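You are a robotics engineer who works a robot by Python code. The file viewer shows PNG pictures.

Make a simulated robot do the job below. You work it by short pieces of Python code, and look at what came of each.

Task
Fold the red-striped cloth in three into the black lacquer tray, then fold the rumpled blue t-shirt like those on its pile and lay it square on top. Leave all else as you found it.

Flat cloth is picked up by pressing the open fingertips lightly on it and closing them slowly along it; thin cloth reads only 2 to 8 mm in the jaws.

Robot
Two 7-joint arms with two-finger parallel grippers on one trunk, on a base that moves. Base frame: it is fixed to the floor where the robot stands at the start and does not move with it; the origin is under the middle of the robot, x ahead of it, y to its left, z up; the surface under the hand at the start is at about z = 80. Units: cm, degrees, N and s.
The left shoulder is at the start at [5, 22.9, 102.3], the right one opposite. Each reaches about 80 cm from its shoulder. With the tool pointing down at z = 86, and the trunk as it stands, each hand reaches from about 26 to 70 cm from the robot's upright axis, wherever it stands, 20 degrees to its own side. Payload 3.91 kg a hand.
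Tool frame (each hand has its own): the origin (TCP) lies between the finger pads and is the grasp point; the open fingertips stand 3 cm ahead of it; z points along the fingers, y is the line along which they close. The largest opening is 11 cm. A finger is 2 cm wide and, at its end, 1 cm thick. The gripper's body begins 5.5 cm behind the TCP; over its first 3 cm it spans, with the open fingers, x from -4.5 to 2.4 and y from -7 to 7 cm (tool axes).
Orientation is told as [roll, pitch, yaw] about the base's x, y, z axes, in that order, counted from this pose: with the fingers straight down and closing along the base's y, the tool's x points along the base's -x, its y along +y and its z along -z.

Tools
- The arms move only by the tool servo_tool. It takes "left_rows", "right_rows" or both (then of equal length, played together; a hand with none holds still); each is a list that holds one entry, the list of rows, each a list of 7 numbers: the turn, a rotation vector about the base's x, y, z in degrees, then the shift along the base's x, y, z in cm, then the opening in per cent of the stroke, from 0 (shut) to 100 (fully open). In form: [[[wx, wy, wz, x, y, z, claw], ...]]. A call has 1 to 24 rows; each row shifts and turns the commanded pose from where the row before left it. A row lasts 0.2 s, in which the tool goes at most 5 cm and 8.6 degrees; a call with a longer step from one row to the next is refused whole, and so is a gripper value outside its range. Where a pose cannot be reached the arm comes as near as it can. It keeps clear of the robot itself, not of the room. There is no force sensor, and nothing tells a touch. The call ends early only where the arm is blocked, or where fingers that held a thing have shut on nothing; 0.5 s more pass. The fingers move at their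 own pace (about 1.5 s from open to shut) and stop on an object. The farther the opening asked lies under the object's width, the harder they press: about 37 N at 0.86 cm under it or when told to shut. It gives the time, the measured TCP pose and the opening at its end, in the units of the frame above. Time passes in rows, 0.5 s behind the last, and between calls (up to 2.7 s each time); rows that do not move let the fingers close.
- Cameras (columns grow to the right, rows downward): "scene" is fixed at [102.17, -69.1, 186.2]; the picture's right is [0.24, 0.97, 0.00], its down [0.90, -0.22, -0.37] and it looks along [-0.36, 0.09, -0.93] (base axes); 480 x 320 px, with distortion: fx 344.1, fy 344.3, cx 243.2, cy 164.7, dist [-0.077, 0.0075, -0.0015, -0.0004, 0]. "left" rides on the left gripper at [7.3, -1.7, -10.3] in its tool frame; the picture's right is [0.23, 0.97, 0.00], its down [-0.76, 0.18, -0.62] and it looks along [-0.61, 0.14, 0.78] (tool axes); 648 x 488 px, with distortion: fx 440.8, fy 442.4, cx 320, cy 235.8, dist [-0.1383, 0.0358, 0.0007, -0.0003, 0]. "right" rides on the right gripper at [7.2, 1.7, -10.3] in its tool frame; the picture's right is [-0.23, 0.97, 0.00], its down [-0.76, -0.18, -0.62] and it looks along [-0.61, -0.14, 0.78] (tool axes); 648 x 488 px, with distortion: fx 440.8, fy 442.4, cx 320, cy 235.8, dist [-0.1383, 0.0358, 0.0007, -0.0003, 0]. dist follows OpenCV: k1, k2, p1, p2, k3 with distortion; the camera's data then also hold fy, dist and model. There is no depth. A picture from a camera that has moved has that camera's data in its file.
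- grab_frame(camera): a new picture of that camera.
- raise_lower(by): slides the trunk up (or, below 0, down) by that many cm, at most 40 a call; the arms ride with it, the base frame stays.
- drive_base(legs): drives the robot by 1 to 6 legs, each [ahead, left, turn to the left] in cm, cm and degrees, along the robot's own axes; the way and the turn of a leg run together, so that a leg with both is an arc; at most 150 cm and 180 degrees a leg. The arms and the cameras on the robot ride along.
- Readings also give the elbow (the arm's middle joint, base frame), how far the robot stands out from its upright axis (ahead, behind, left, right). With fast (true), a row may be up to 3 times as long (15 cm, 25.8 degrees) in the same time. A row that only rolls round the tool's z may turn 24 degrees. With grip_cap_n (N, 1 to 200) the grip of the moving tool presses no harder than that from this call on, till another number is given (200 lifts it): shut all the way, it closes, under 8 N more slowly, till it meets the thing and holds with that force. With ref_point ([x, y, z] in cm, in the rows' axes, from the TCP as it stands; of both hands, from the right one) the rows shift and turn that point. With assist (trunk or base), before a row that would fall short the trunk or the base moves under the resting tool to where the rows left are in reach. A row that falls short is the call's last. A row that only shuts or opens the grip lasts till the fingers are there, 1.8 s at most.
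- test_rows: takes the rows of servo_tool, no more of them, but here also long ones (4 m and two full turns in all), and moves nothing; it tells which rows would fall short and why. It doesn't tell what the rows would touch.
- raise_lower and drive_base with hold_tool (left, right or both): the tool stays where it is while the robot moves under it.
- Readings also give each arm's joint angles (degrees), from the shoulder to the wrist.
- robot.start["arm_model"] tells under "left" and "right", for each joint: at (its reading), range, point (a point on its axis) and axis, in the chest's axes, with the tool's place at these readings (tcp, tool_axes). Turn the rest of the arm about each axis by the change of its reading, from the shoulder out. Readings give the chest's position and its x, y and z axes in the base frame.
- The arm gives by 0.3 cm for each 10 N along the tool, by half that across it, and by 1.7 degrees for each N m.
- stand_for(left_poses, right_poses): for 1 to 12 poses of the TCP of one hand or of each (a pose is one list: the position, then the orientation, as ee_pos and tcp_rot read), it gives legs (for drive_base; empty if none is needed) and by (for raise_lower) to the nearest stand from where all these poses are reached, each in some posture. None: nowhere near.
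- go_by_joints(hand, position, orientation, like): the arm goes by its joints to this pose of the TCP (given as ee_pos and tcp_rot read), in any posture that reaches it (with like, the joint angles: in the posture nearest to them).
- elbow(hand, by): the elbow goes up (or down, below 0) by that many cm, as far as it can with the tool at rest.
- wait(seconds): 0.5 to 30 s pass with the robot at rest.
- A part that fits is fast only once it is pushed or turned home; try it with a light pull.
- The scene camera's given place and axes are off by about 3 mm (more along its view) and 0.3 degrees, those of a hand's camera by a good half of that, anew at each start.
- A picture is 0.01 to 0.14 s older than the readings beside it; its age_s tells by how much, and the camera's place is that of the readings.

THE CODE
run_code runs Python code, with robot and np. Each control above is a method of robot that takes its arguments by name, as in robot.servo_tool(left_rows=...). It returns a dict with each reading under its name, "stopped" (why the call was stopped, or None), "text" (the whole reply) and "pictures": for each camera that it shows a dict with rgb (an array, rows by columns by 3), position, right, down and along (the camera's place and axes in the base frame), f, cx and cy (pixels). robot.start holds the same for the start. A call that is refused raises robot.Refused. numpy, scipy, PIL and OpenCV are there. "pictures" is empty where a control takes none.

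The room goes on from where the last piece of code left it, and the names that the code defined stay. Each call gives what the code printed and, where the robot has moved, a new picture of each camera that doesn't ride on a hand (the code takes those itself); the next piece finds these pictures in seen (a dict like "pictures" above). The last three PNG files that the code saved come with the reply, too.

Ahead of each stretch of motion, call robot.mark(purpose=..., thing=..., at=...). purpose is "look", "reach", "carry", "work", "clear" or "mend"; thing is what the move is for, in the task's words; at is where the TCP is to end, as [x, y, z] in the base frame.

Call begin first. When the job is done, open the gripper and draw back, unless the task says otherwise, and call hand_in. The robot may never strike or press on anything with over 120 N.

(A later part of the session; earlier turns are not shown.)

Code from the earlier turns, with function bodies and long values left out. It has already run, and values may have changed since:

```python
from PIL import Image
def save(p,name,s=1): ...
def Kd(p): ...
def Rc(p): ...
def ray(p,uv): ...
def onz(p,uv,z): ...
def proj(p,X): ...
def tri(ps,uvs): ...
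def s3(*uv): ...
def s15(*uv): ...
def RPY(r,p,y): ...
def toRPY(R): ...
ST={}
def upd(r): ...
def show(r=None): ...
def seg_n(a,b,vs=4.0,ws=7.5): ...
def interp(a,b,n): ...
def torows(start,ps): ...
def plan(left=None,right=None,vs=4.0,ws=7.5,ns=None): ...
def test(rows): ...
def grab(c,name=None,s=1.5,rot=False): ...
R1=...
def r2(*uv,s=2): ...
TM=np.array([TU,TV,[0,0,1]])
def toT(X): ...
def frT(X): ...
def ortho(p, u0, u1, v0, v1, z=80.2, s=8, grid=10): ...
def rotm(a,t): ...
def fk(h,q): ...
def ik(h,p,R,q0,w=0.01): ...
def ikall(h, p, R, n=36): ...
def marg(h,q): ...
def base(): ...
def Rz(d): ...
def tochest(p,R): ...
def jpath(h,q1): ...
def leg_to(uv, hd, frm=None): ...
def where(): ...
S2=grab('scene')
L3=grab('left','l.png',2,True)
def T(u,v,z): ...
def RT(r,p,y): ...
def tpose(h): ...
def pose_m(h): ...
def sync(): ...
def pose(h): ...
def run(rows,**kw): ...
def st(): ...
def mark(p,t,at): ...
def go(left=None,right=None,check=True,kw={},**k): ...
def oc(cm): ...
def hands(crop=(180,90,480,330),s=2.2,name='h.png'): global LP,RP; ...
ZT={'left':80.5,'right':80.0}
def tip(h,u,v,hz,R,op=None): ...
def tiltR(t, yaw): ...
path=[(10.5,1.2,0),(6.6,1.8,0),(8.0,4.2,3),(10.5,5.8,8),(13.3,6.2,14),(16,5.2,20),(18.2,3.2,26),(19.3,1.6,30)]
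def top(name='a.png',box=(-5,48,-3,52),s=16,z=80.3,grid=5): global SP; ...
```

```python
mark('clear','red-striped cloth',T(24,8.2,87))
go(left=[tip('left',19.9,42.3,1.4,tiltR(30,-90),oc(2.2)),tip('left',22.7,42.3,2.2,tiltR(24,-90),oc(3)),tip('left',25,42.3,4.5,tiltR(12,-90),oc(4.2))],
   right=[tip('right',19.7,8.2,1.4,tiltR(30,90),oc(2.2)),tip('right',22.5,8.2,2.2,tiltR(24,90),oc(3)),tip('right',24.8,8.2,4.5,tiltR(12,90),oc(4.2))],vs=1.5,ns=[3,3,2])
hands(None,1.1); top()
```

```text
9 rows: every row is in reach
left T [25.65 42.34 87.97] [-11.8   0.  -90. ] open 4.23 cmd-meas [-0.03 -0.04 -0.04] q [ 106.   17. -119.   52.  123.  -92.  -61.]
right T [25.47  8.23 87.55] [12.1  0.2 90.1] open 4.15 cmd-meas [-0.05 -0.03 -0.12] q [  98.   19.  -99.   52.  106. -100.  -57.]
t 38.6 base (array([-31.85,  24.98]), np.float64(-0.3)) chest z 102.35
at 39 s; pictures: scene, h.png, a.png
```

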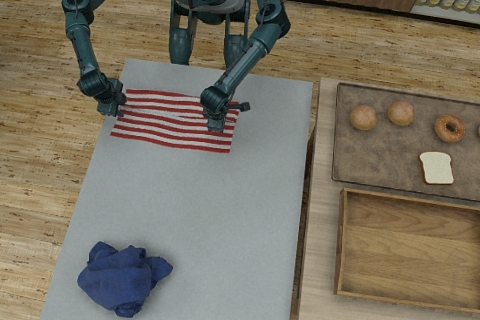

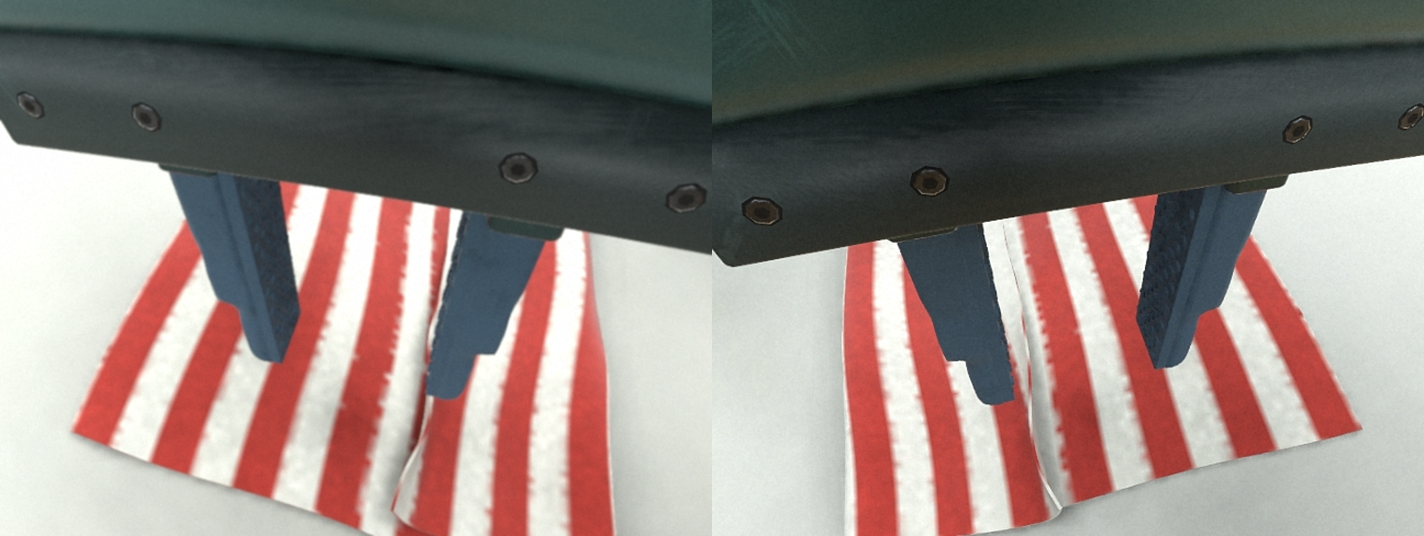

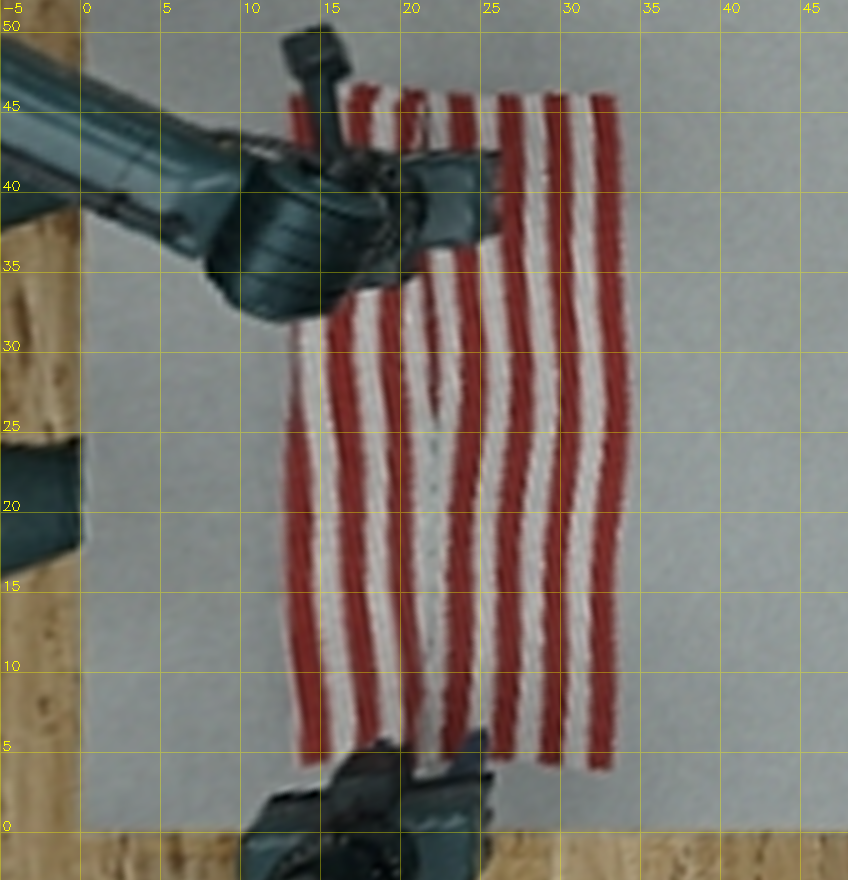

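```python
hands((200,250,480,488),2.5)
Image.fromarray(np.hstack([ortho(LP,10,38,28,50,z=80.6,s=25,grid=2),ortho(RP,10,38,0,22,z=80.3,s=25,grid=2)])).save('a.png')
```

```text
at 39 s; pictures: h.png, a.png
```

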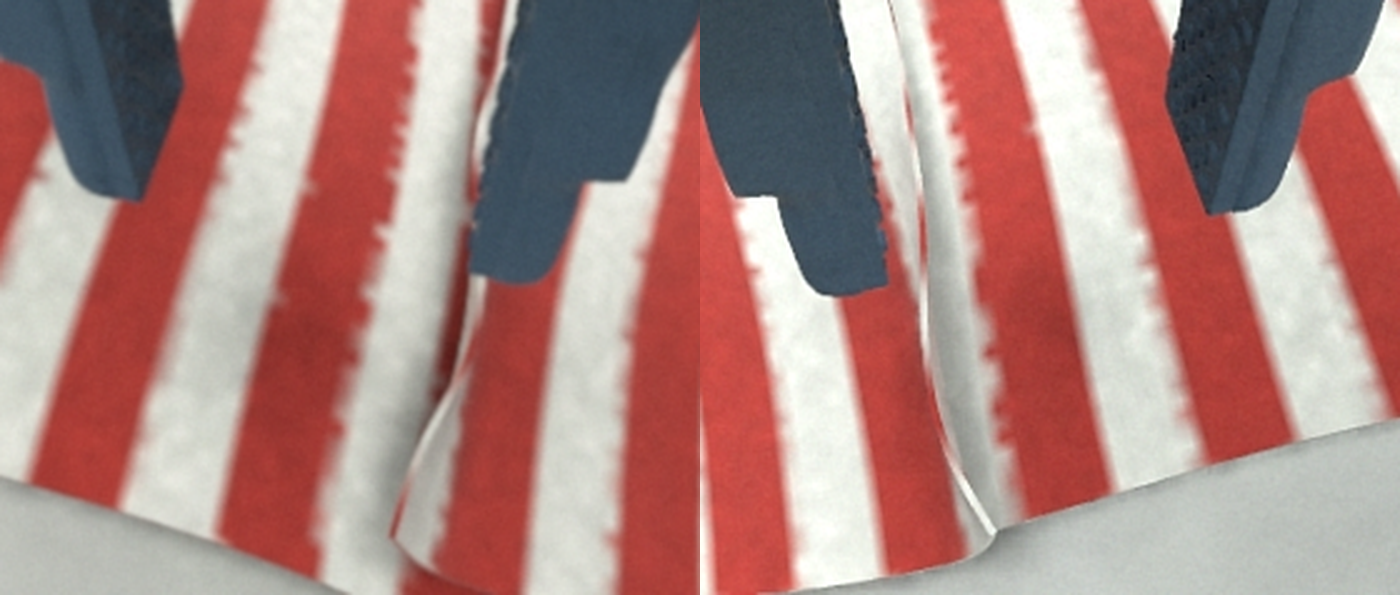

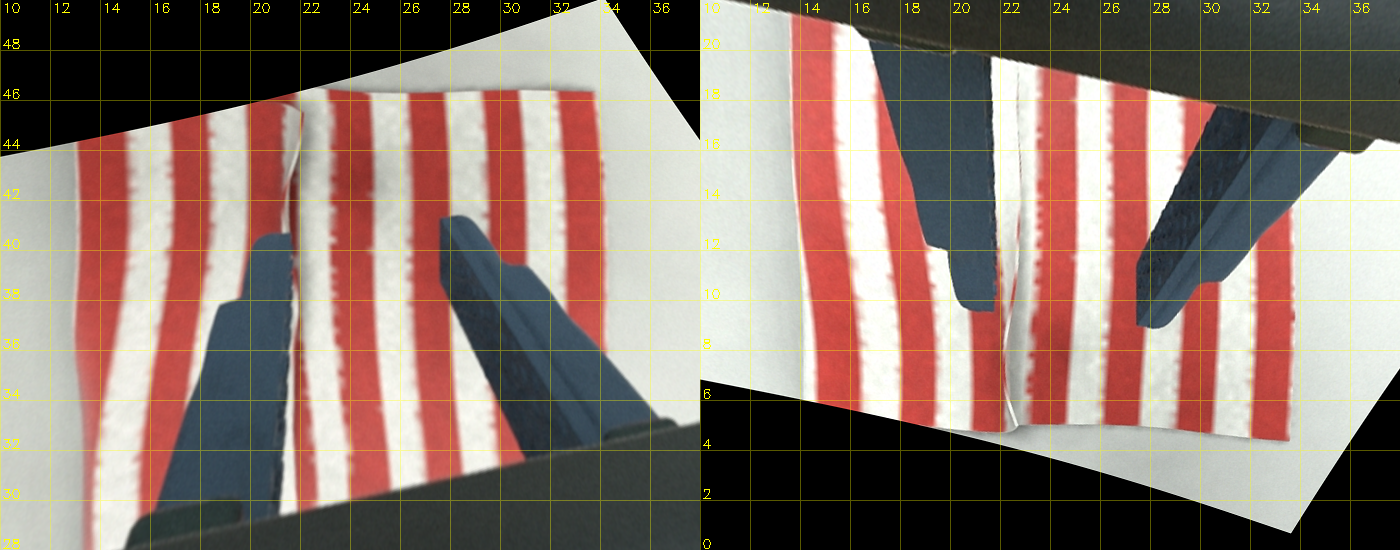

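```python
mark('reach','red-striped cloth',T(32.3,8.2,82.8))
RL,RR=RT(0,0,-90),RT(0,0,90)
go(left=[tip('left',32.0,42.3,2.2,RL,oc(3.7)),tip('left',32.65,42.3,0.7,RL),tip('left',32.65,42.3,-0.2,RL)],
   right=[tip('right',31.6,8.4,2.2,RR,oc(3.7)),tip('right',32.1,8.4,0.7,RR),tip('right',32.1,8.4,-0.2,RR)],vs=3,ns=[0,1,2])
hands((150,170,500,488),2)
```

```text
6 rows: every row is in reach
left T [32.68 42.29 83.63] [ -0.   -0.2 -89.9] open 3.65 cmd-meas [-0.03  0.01 -0.33] q [  98.   10. -119.   34.  118.  -82.  -69.]
right T [32.07  8.4  82.84] [-0.1  0.1 90.2] open 3.71 cmd-meas [ 0.03 -0.   -0.04] q [ 92.  12. -98.  38.  97. -87. -65.]
t 40.2 base (array([-31.86,  24.97]), np.float64(-0.3)) chest z 102.3
at 40 s; pictures: scene, h.png
```

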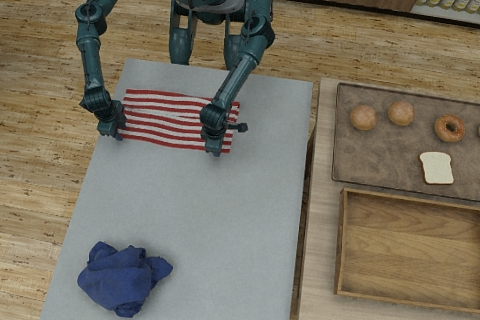

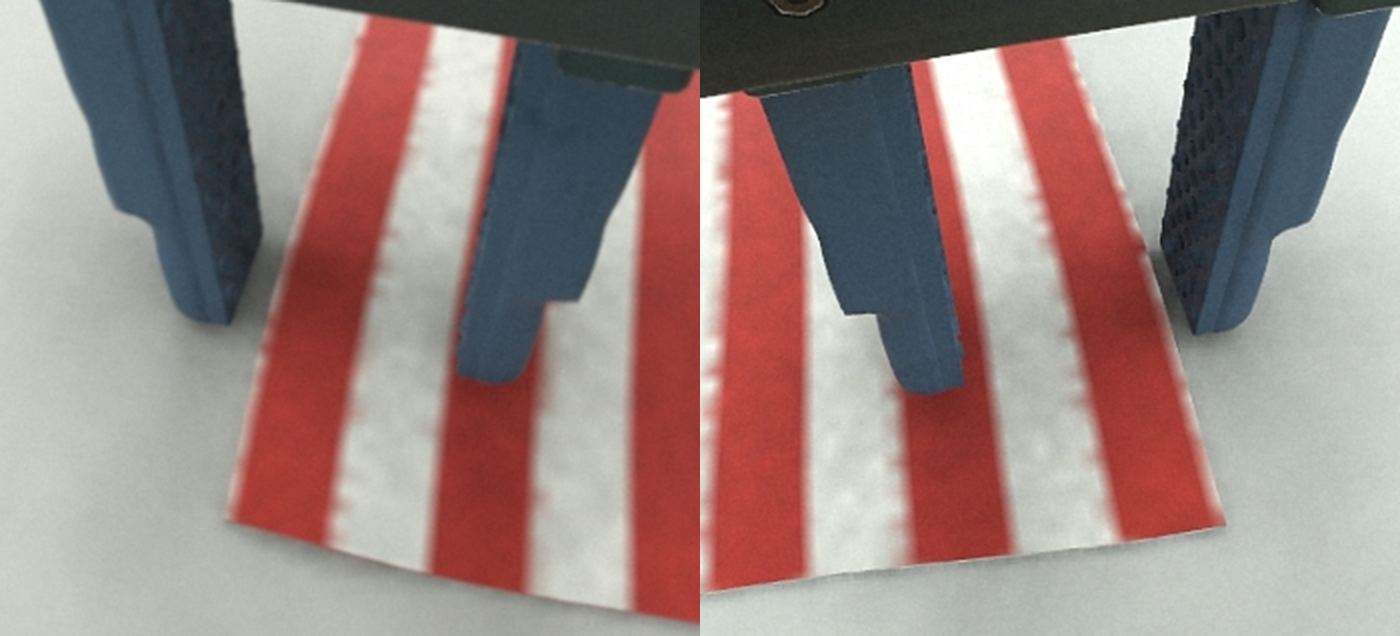

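```python
go(left=[tip('left',32.65,42.3,-0.1,RL),tip('left',30.95,42.3,-0.1,RL,0)],
   right=[tip('right',32.1,8.4,-0.4,RR),tip('right',30.4,8.4,-0.4,RR,0)],ns=[1,9],check=False)
hands((150,170,500,488),2)
```

```text
left T [31.04 42.31 83.66] [  0.2  -0.1 -90.1] open 0.26 cmd-meas [-0.09 -0.01 -0.26] q [ 101.   14. -119.   46.  117.  -79.  -64.]
right T [30.45  8.4  82.82] [-0.4  0.1 89.9] open 0.29 cmd-meas [-0.05  0.   -0.22] q [  94.   17. -100.   48.   98.  -85.  -59.]
t 42.6 base (array([-31.85,  24.98]), np.float64(-0.3)) chest z 102.35
at 43 s; pictures: scene, h.png
```

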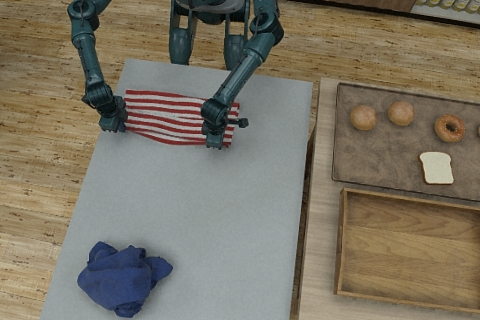

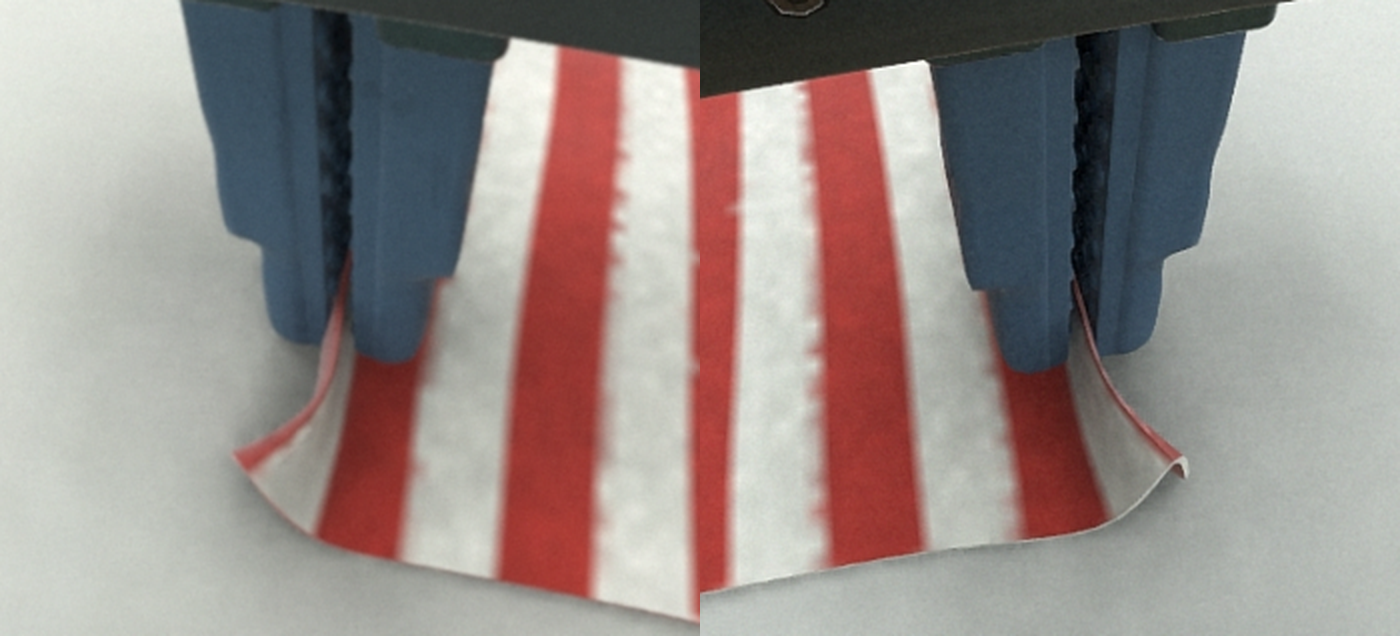

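```python
def arc(h,ua,ub,v,hmax,hend,tend,yaw,n=10):
    out=[]
    for i in range(1,n+1):
        t=i/n; a=np.pi*t*0.93; x=(1-np.cos(a))/(1-np.cos(np.pi*.93))
        z=hmax*np.sin(a); z=max(z,hend) if t>.5 else z
        out.append(tip(h,ua+(ub-ua)*x,v,z,tiltR(tend*t,yaw)))
    return out
mark('work','red-striped cloth',T(15.7,8.4,84.4))
go(left=arc('left',31,16.6,42.3,6.4,1.9,-30,-90),right=arc('right',30.45,17.3,8.4,5.8,1.7,-30,90),vs=2.5)
hands(None,1.1); top()
```

```text
10 rows: every row is in reach
left T [15.15 42.28 85.01] [ 29.9   0.2 -90. ] open 0.26 cmd-meas [-0.05  0.02 -0.01] q [ 118.   44. -124.  123.   68.  -62.   -5.]
right T [15.82  8.43 84.39] [-29.9  -0.2  90.2] open 0.29 cmd-meas [-0.02 -0.03 -0.09] q [ 103.   46. -108.  121.   64.  -71.   -9.]
t 45.1 base (array([-31.85,  24.98]), np.float64(-0.3)) chest z 102.28
at 46 s; pictures: scene, h.png, a.png
```

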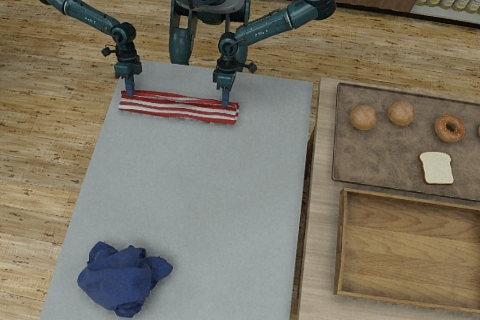

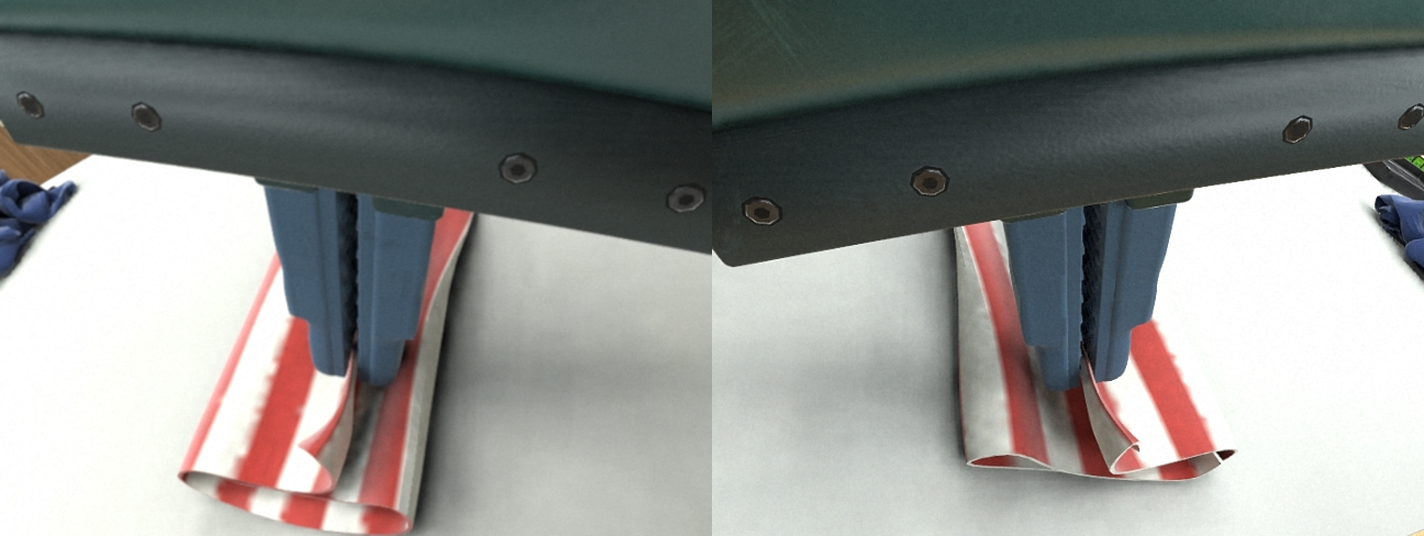

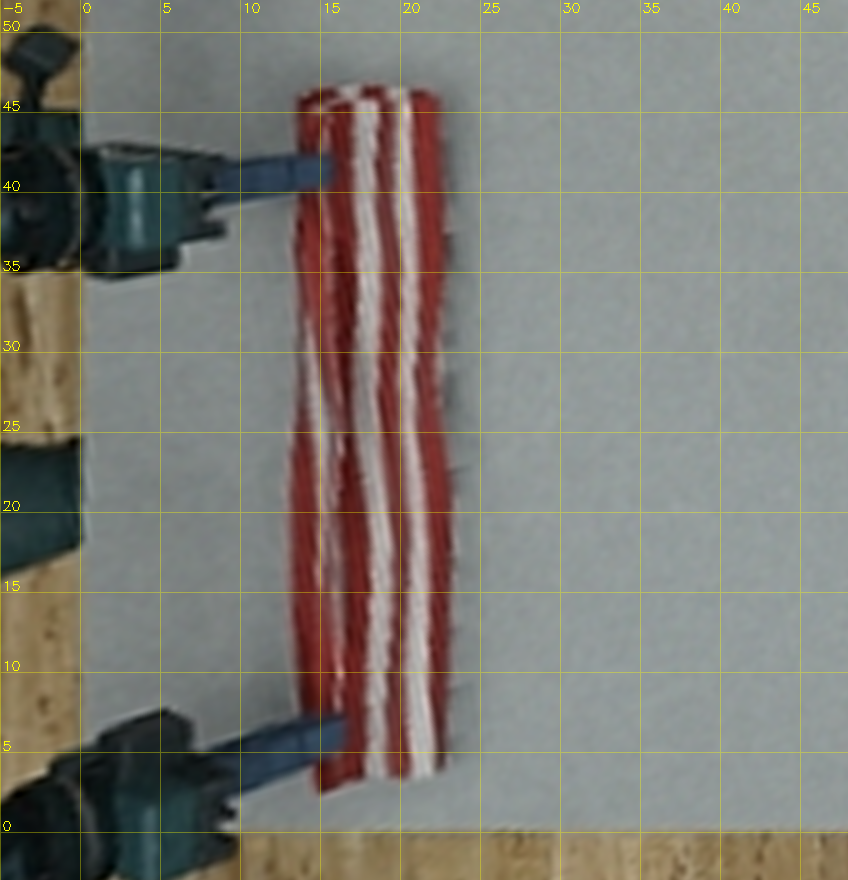

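```python
mark('clear','red-striped cloth',T(13.5,8.4,86))
go(left=[tip('left',16.1,42.3,1.9,tiltR(-28,-90),oc(2.2)),tip('left',13.6,42.3,1.8,tiltR(-14,-90),oc(3.4)),tip('left',13.2,42.0,3.6,RL,oc(4.8))],
   right=[tip('right',16.8,8.4,1.7,tiltR(-28,90),oc(2.2)),tip('right',14.2,8.4,1.6,tiltR(-14,90),oc(3.4)),tip('right',13.8,8.8,3.4,RR,oc(4.8))],vs=1.5,ns=[3,3,2])
hands(None,1.1); top()
```

```text
8 rows: every row is in reach
left T [13.26 42.01 87.18] [ -0.3  -0.1 -90. ] open 4.84 cmd-meas [-0.06 -0.01 -0.08] q [ 117.   39. -118.  105.  109.  -76.  -32.]
right T [13.86  8.83 86.44] [ 0.3  0.1 89.8] open 4.81 cmd-meas [-0.06 -0.03 -0.04] q [ 104.   40. -102.  103.  100.  -85.  -29.]
t 47.8 base (array([-31.86,  24.97]), np.float64(-0.3)) chest z 102.19
at 48 s; pictures: scene, h.png, a.png
```

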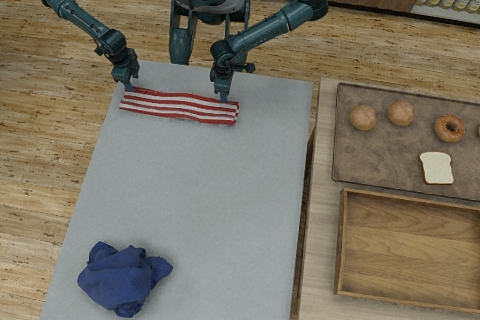

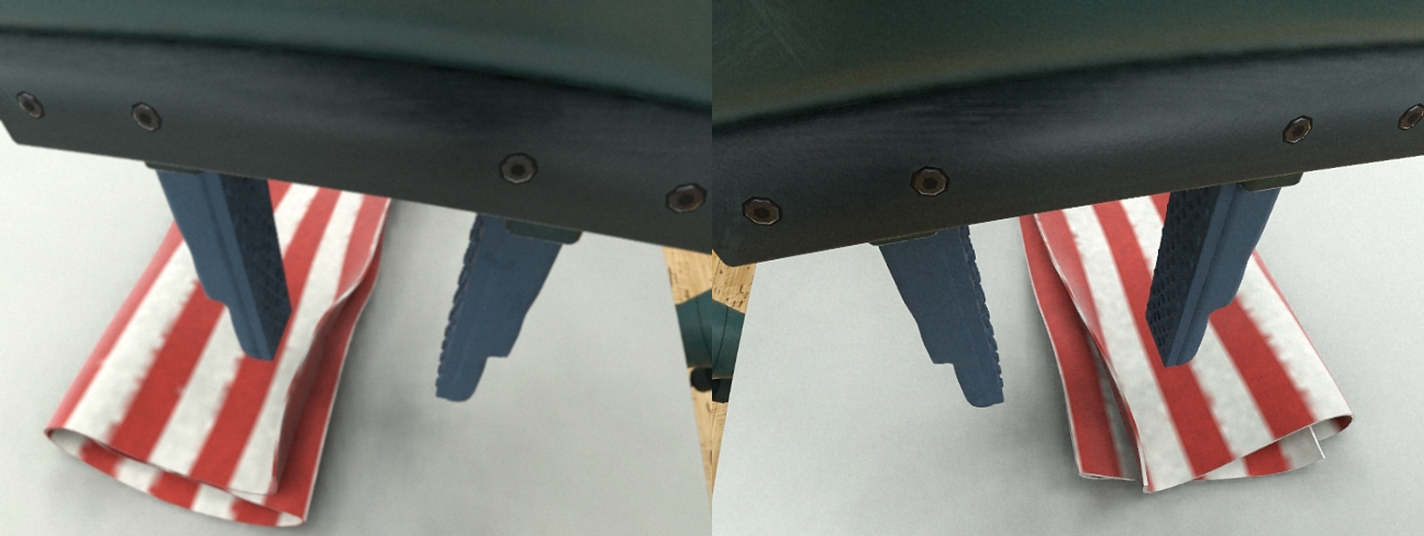

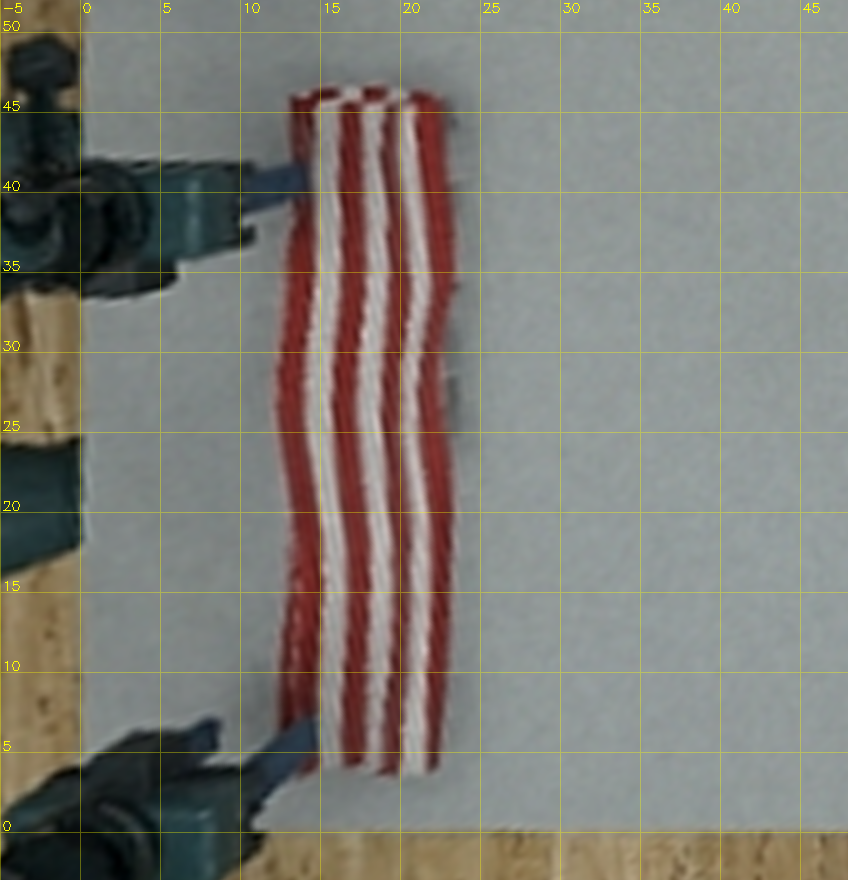

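```python
Image.fromarray(np.hstack([ortho(LP,6,28,28,50,z=81.0,s=30,grid=2),ortho(RP,6,28,0,22,z=80.5,s=30,grid=2)])).save('a.png')
```

```text
at 48 s; pictures: a.png
```

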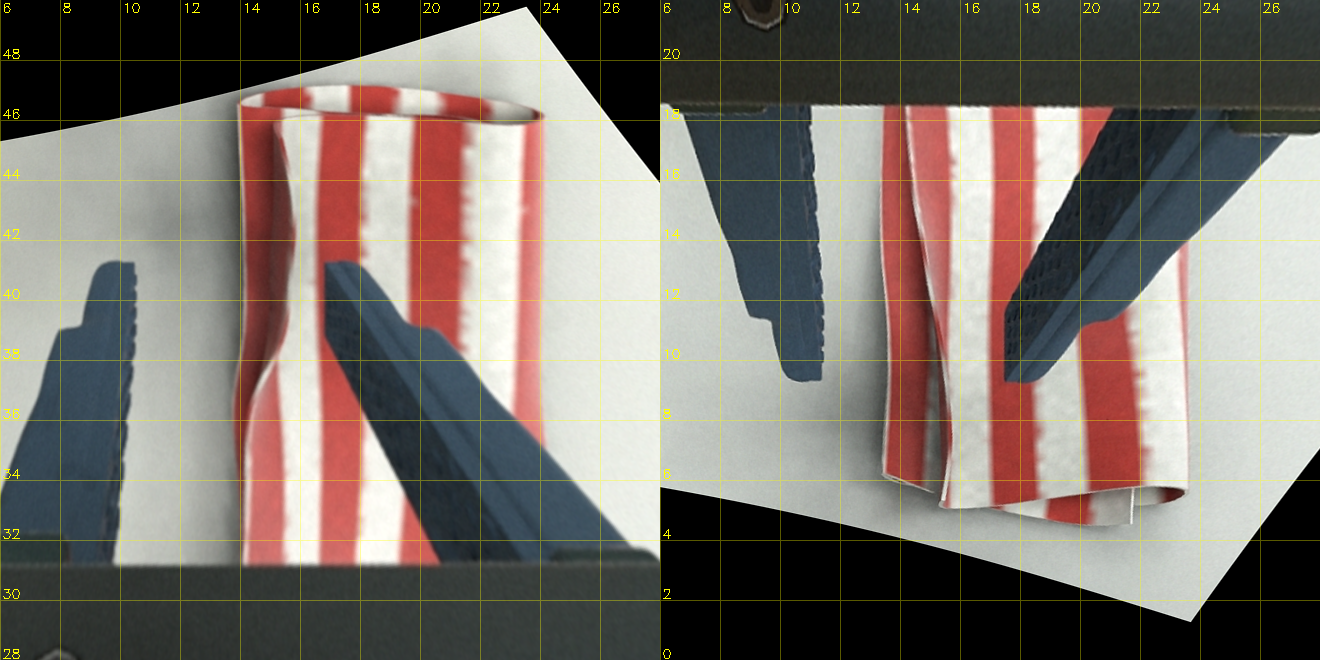

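```python
mark('reach','red-striped cloth',T(16.8,9.2,83))
go(left=[tip('left',15.3,41.8,2.6,RL,oc(4.5)),tip('left',15.3,41.8,0.6,RL),tip('left',15.3,41.8,-0.05,RL),tip('left',17.2,41.8,-0.05,RL,0)],
   right=[tip('right',14.8,9.4,2.6,RR,oc(4.6)),tip('right',14.8,9.4,0.4,RR),tip('right',14.8,9.4,-0.25,RR),tip('right',16.75,9.4,-0.25,RR,0)],vs=2,ns=[0,1,2,10])
hands((150,170,500,488),2); top()
```

```text
16 rows: every row is in reach
left T [17.16 41.79 83.71] [  0.1  -0.1 -89.9] open 0.26 cmd-meas [ 0.04  0.01 -0.26] q [ 110.   35. -118.   95.  106.  -73.  -36.]
right T [16.72  9.53 83.02] [-0.3  0.1 90.1] open 0.29 cmd-meas [ 0.03 -0.13 -0.27] q [ 100.   36. -104.   96.   97.  -81.  -32.]
t 51.5 base (array([-31.86,  24.97]), np.float64(-0.3)) chest z 102.29
at 51 s; pictures: scene, h.png, a.png
```

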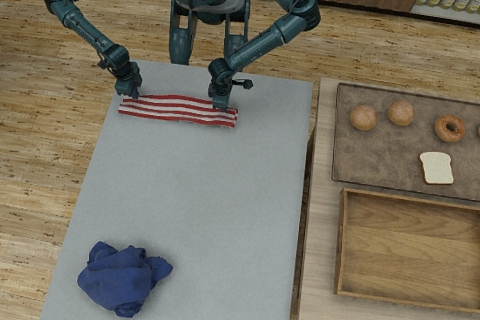

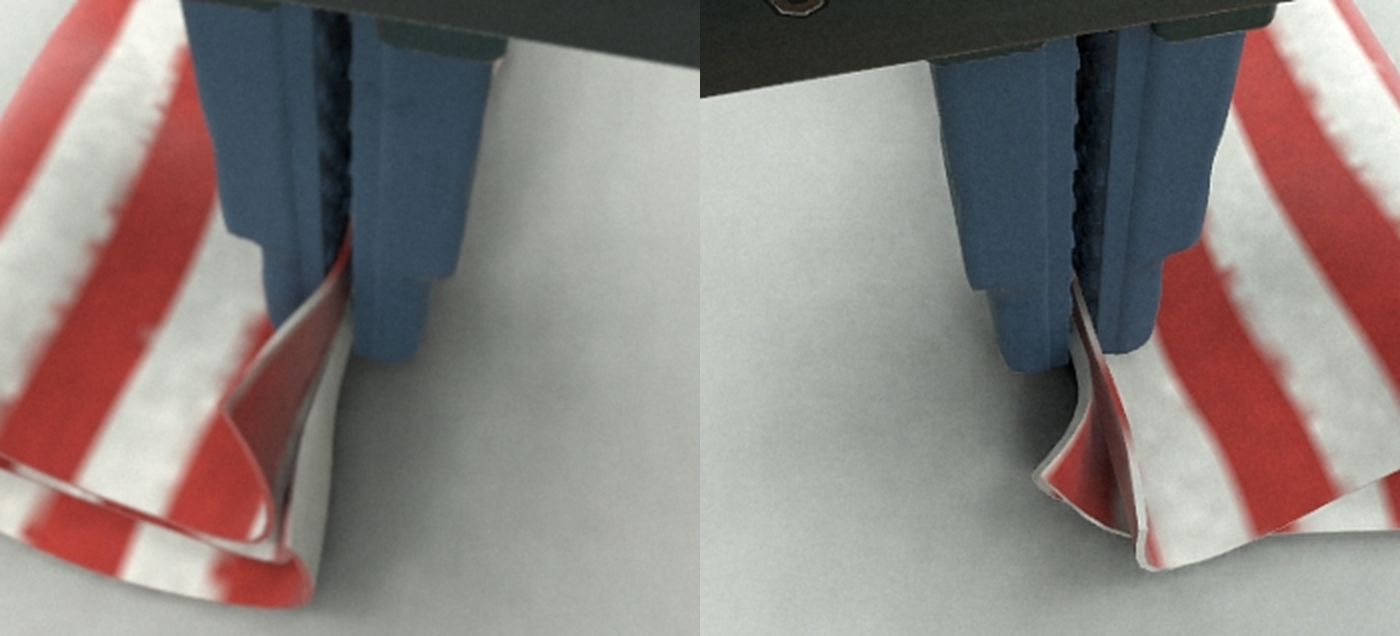

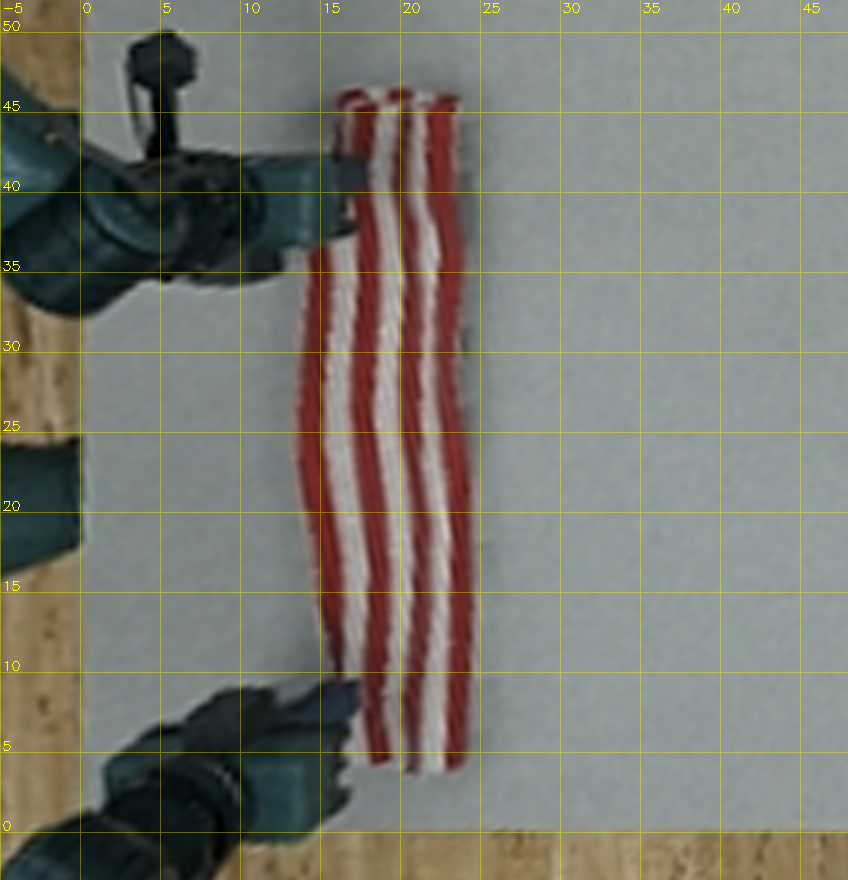

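```python
mark('carry','red-striped cloth',T(10,9.4,106))
go(left=[tip('left',17.6,41.8,4,RL),tip('left',17,41.8,12,tiltR(-8,-90)),tip('left',14,41.8,24,tiltR(-20,-90))],
   right=[tip('right',17.2,9.4,4,RR),tip('right',16.8,9.4,12,tiltR(-8,90)),tip('right',14,9.4,24,tiltR(-20,90))],vs=[2,3,4])
hands(None,1.1)
def floormap(ps,box=(-120,320,-160,200),s=3):
    ims=[ortho(p,*box,z=0,s=s,grid=0).astype(float) for p in ps]
    return ims
Image.fromarray(np.hstack([ortho(p,-120,330,-180,200,z=0,s=1.6,grid=50) for p in(S2,R1)])).save('a.png')
```

```text
10 rows: every row is in reach
left T [ 13.    41.78 107.35] [ 20.    0.2 -89.9] open 0.26 cmd-meas [-0.03  0.02 -0.03] q [ 139.   41. -108.  104.  111.  -87.  -30.]
right T [ 12.98   9.44 106.88] [-19.8   0.2  90. ] open 0.29 cmd-meas [-0.   -0.04 -0.06] q [126.  40. -92. 104. 104. -95. -26.]
t 53.9 base (array([-31.86,  24.97]), np.float64(-0.3)) chest z 102.31
at 54 s; pictures: scene, h.png, a.png
```

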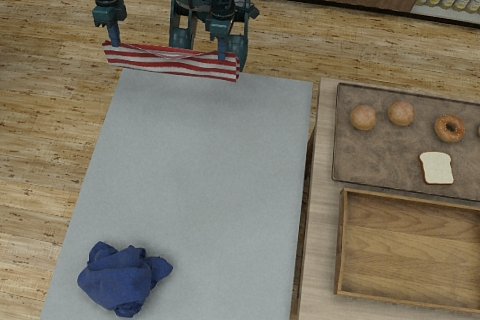

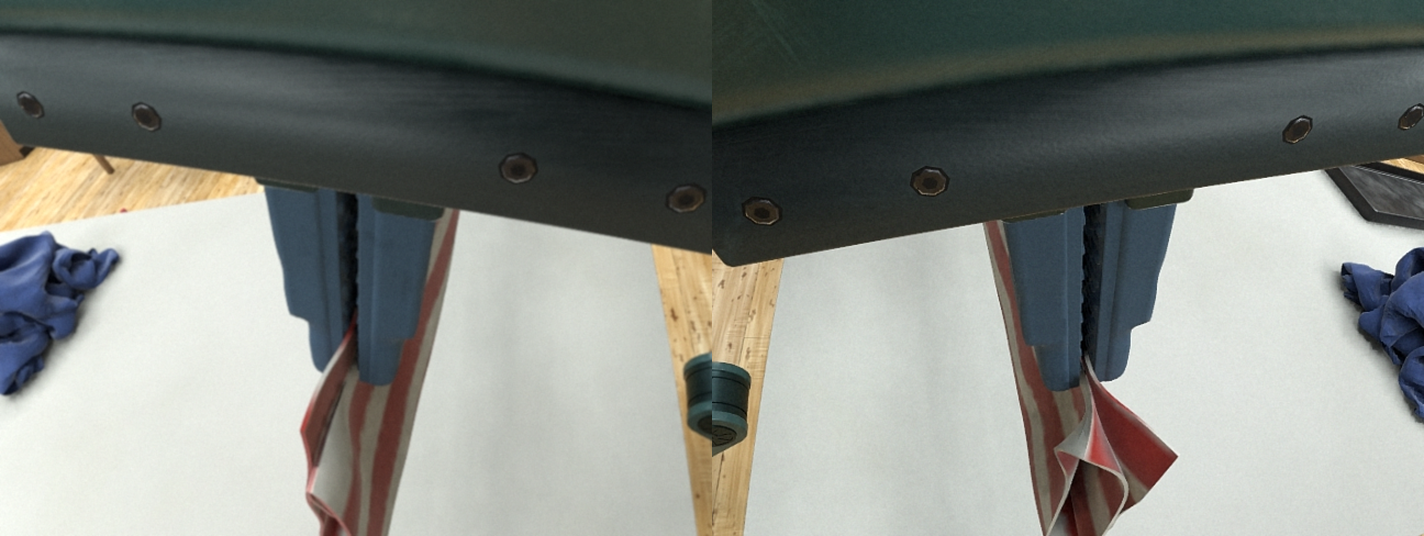

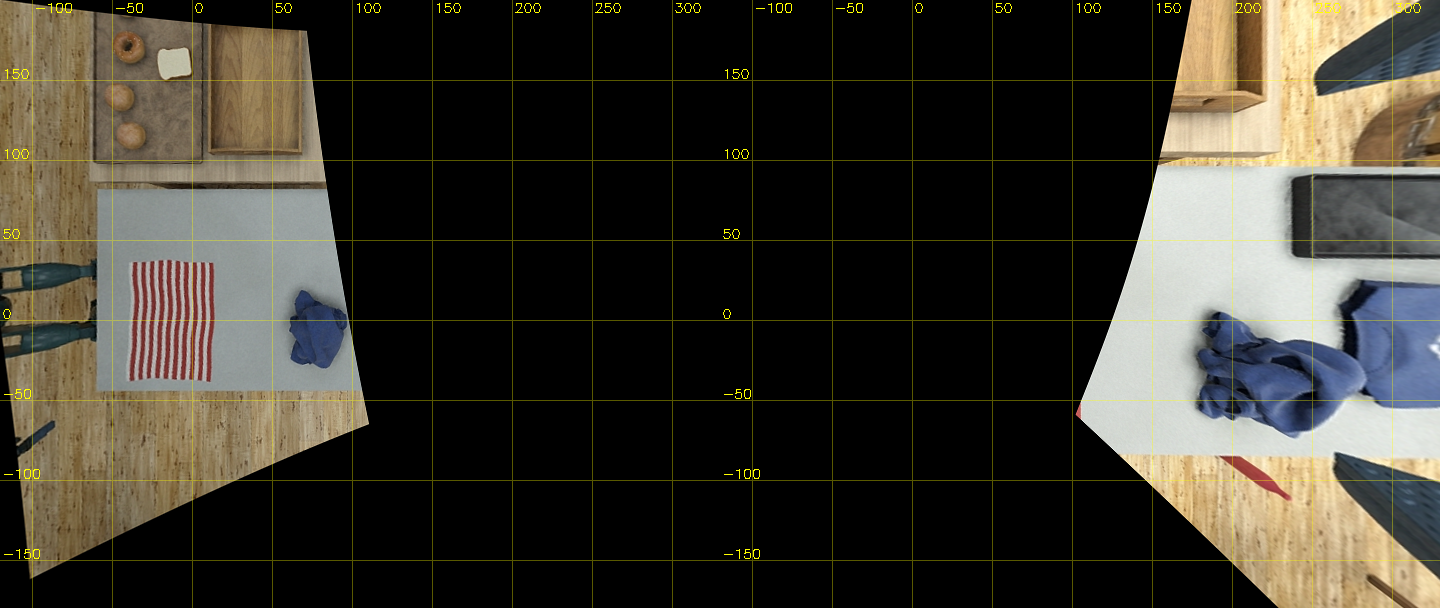

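```python
X,e=tri([R1,LP],[r2((1112,645)),r2((124,209),s=1.1)]); print(toT(X),e)
L6,R6=LP,RP
Image.fromarray(LP['rgb']).rotate(180).crop((0,110,260,370)).resize((1040,1040),Image.LANCZOS).save('a.png')
Image.fromarray(ortho(L3,-100,120,-130,30,z=0,s=5,grid=20)).save('b.png')
```

```text
[198.29 -84.87  20.72] [0.41, 0.41]
at 54 s; pictures: a.png, b.png
```

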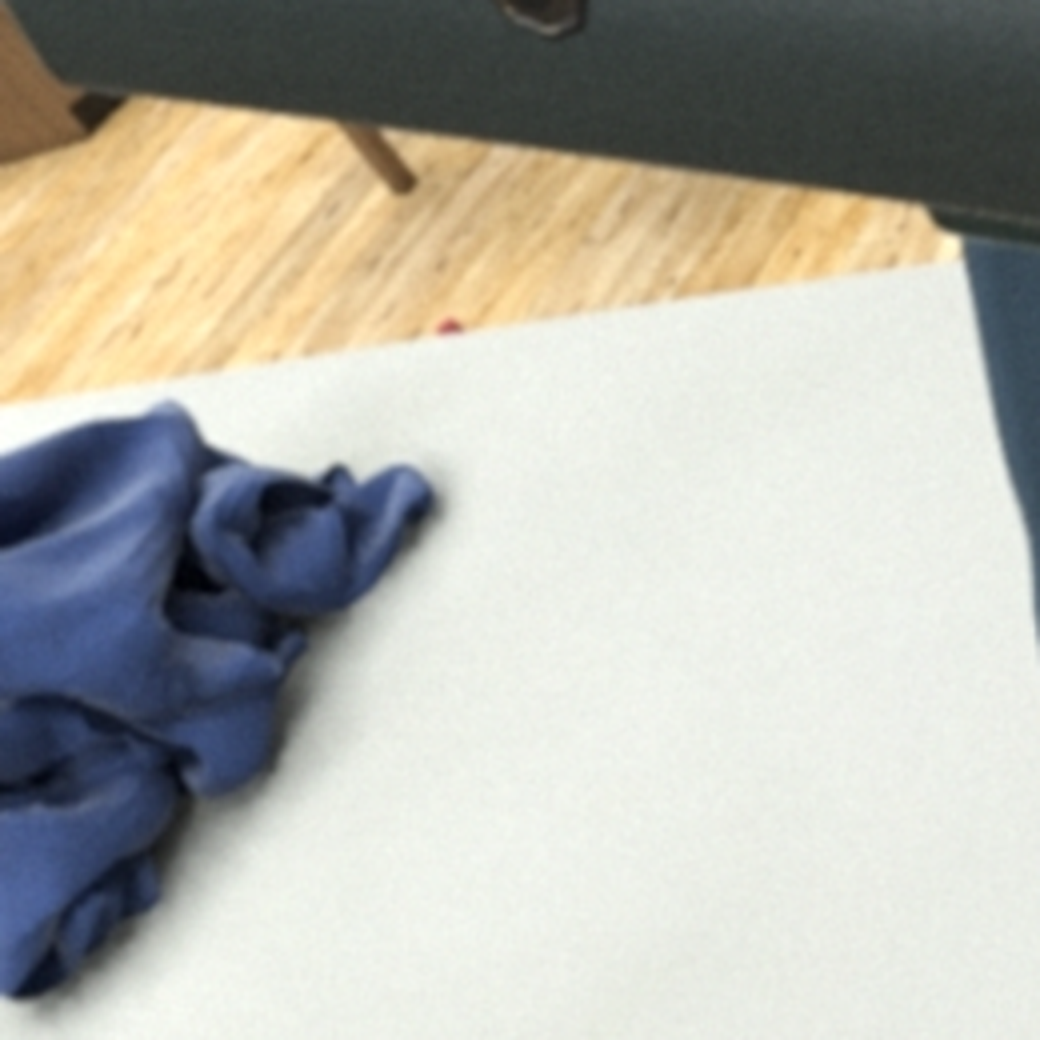

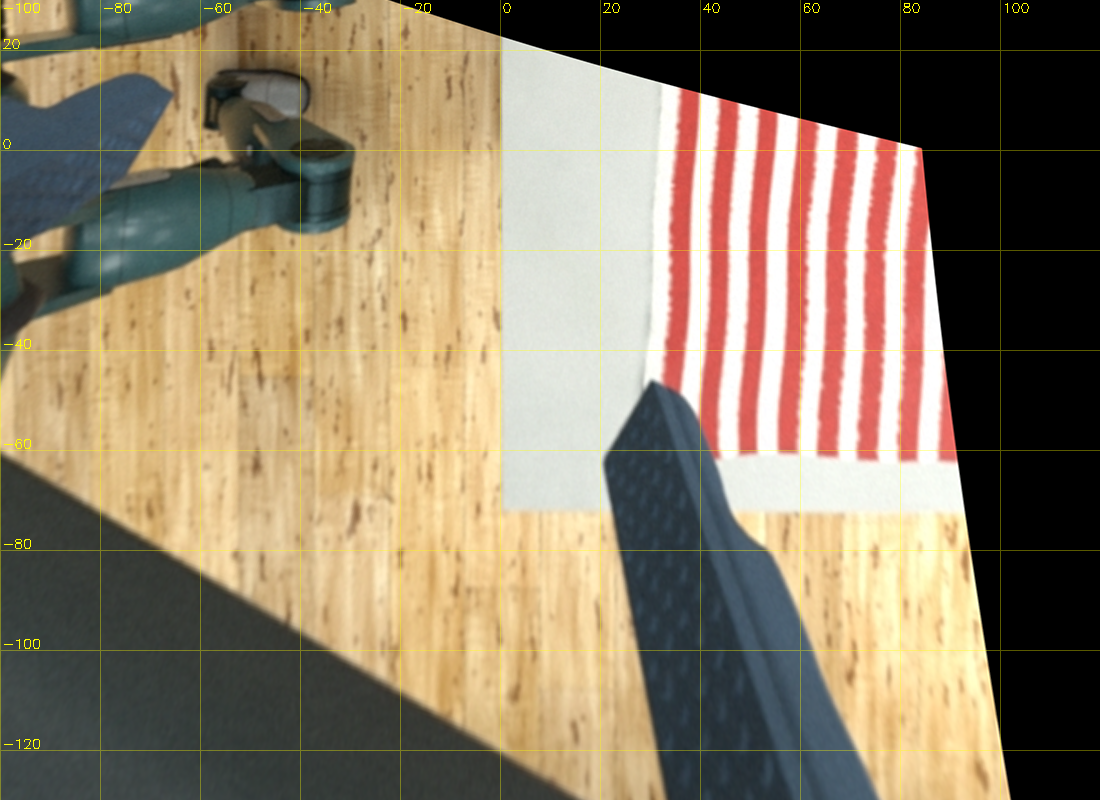

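```python
def drive(*wps,**kw):
    legs=[];f=None
    for u,v,h in wps:
        lg,f=leg_to((u,v),h,f); legs.append(lg)
    t0=ST['time']; r=upd(robot.drive_base(legs=legs,**kw)); sync()
    print(np.round(legs,1).tolist(),'stopped',r['stopped'],'dt',round(ST['time']-t0,1),where()); 
    if r['stopped']: print(r['text'])
    return r
mark('carry','red-striped cloth',T(-16,3,107))
drive((-32,-44,90)); st()
hands(None,1.1); L7,R7=LP,RP
Image.fromarray(ortho(LP,-60,200,-130,50,z=0,s=4,grid=20)).save('b.png')
```

```text
[[-54.2, -54.2, 90.3]] stopped None dt 5.5 (array([-31.71, -43.85]), np.float64(90.2))
left T [-48.79   0.32 107.33] [20.   0.2  0.2] open 0.26 cmd-meas [0. 0. 0.] q [ 138.   41. -108.  104.  111.  -87.  -30.]
right T [-16.44   0.44 106.86] [ -19.8    0.2 -179.9] open 0.26 cmd-meas [0. 0. 0.] q [126.  40. -92. 104. 104. -95. -26.]
t 59.4 base (array([-31.71, -43.85]), np.float64(90.2)) chest z 102.29
at 60 s; pictures: scene, h.png, b.png
```

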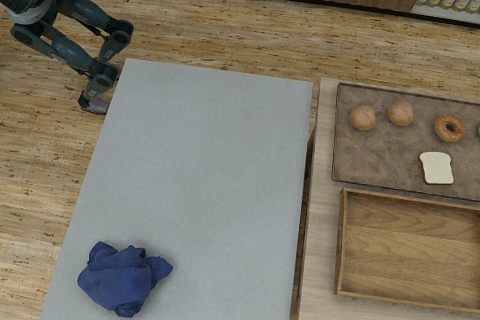

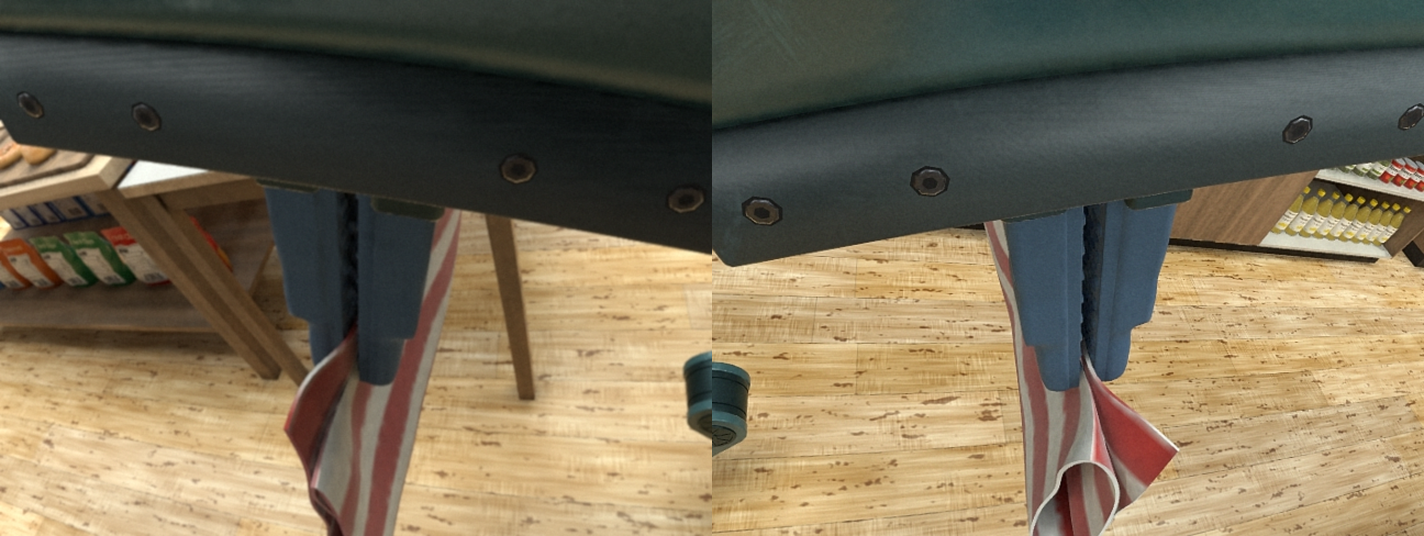

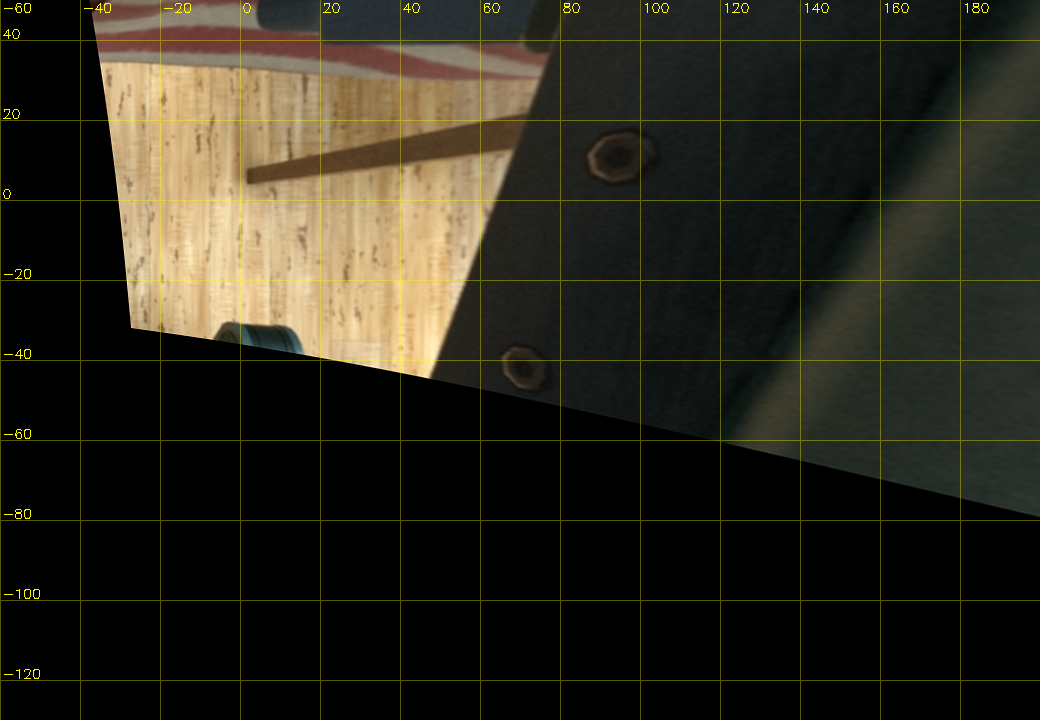

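```python
mark('carry','red-striped cloth',T(48,5,107))
drive((32,-39,90))
hands(None,1.1); L8,R8=LP,RP
Image.fromarray(ortho(LP,0,220,-100,50,z=0,s=4,grid=20)).save('b.png')
```

```text
[[4.7, -63.7, -0.2]] stopped None dt 6.0 (array([ 32.05, -39.05]), np.float64(90.3))
at 65 s; pictures: scene, h.png, b.png
```

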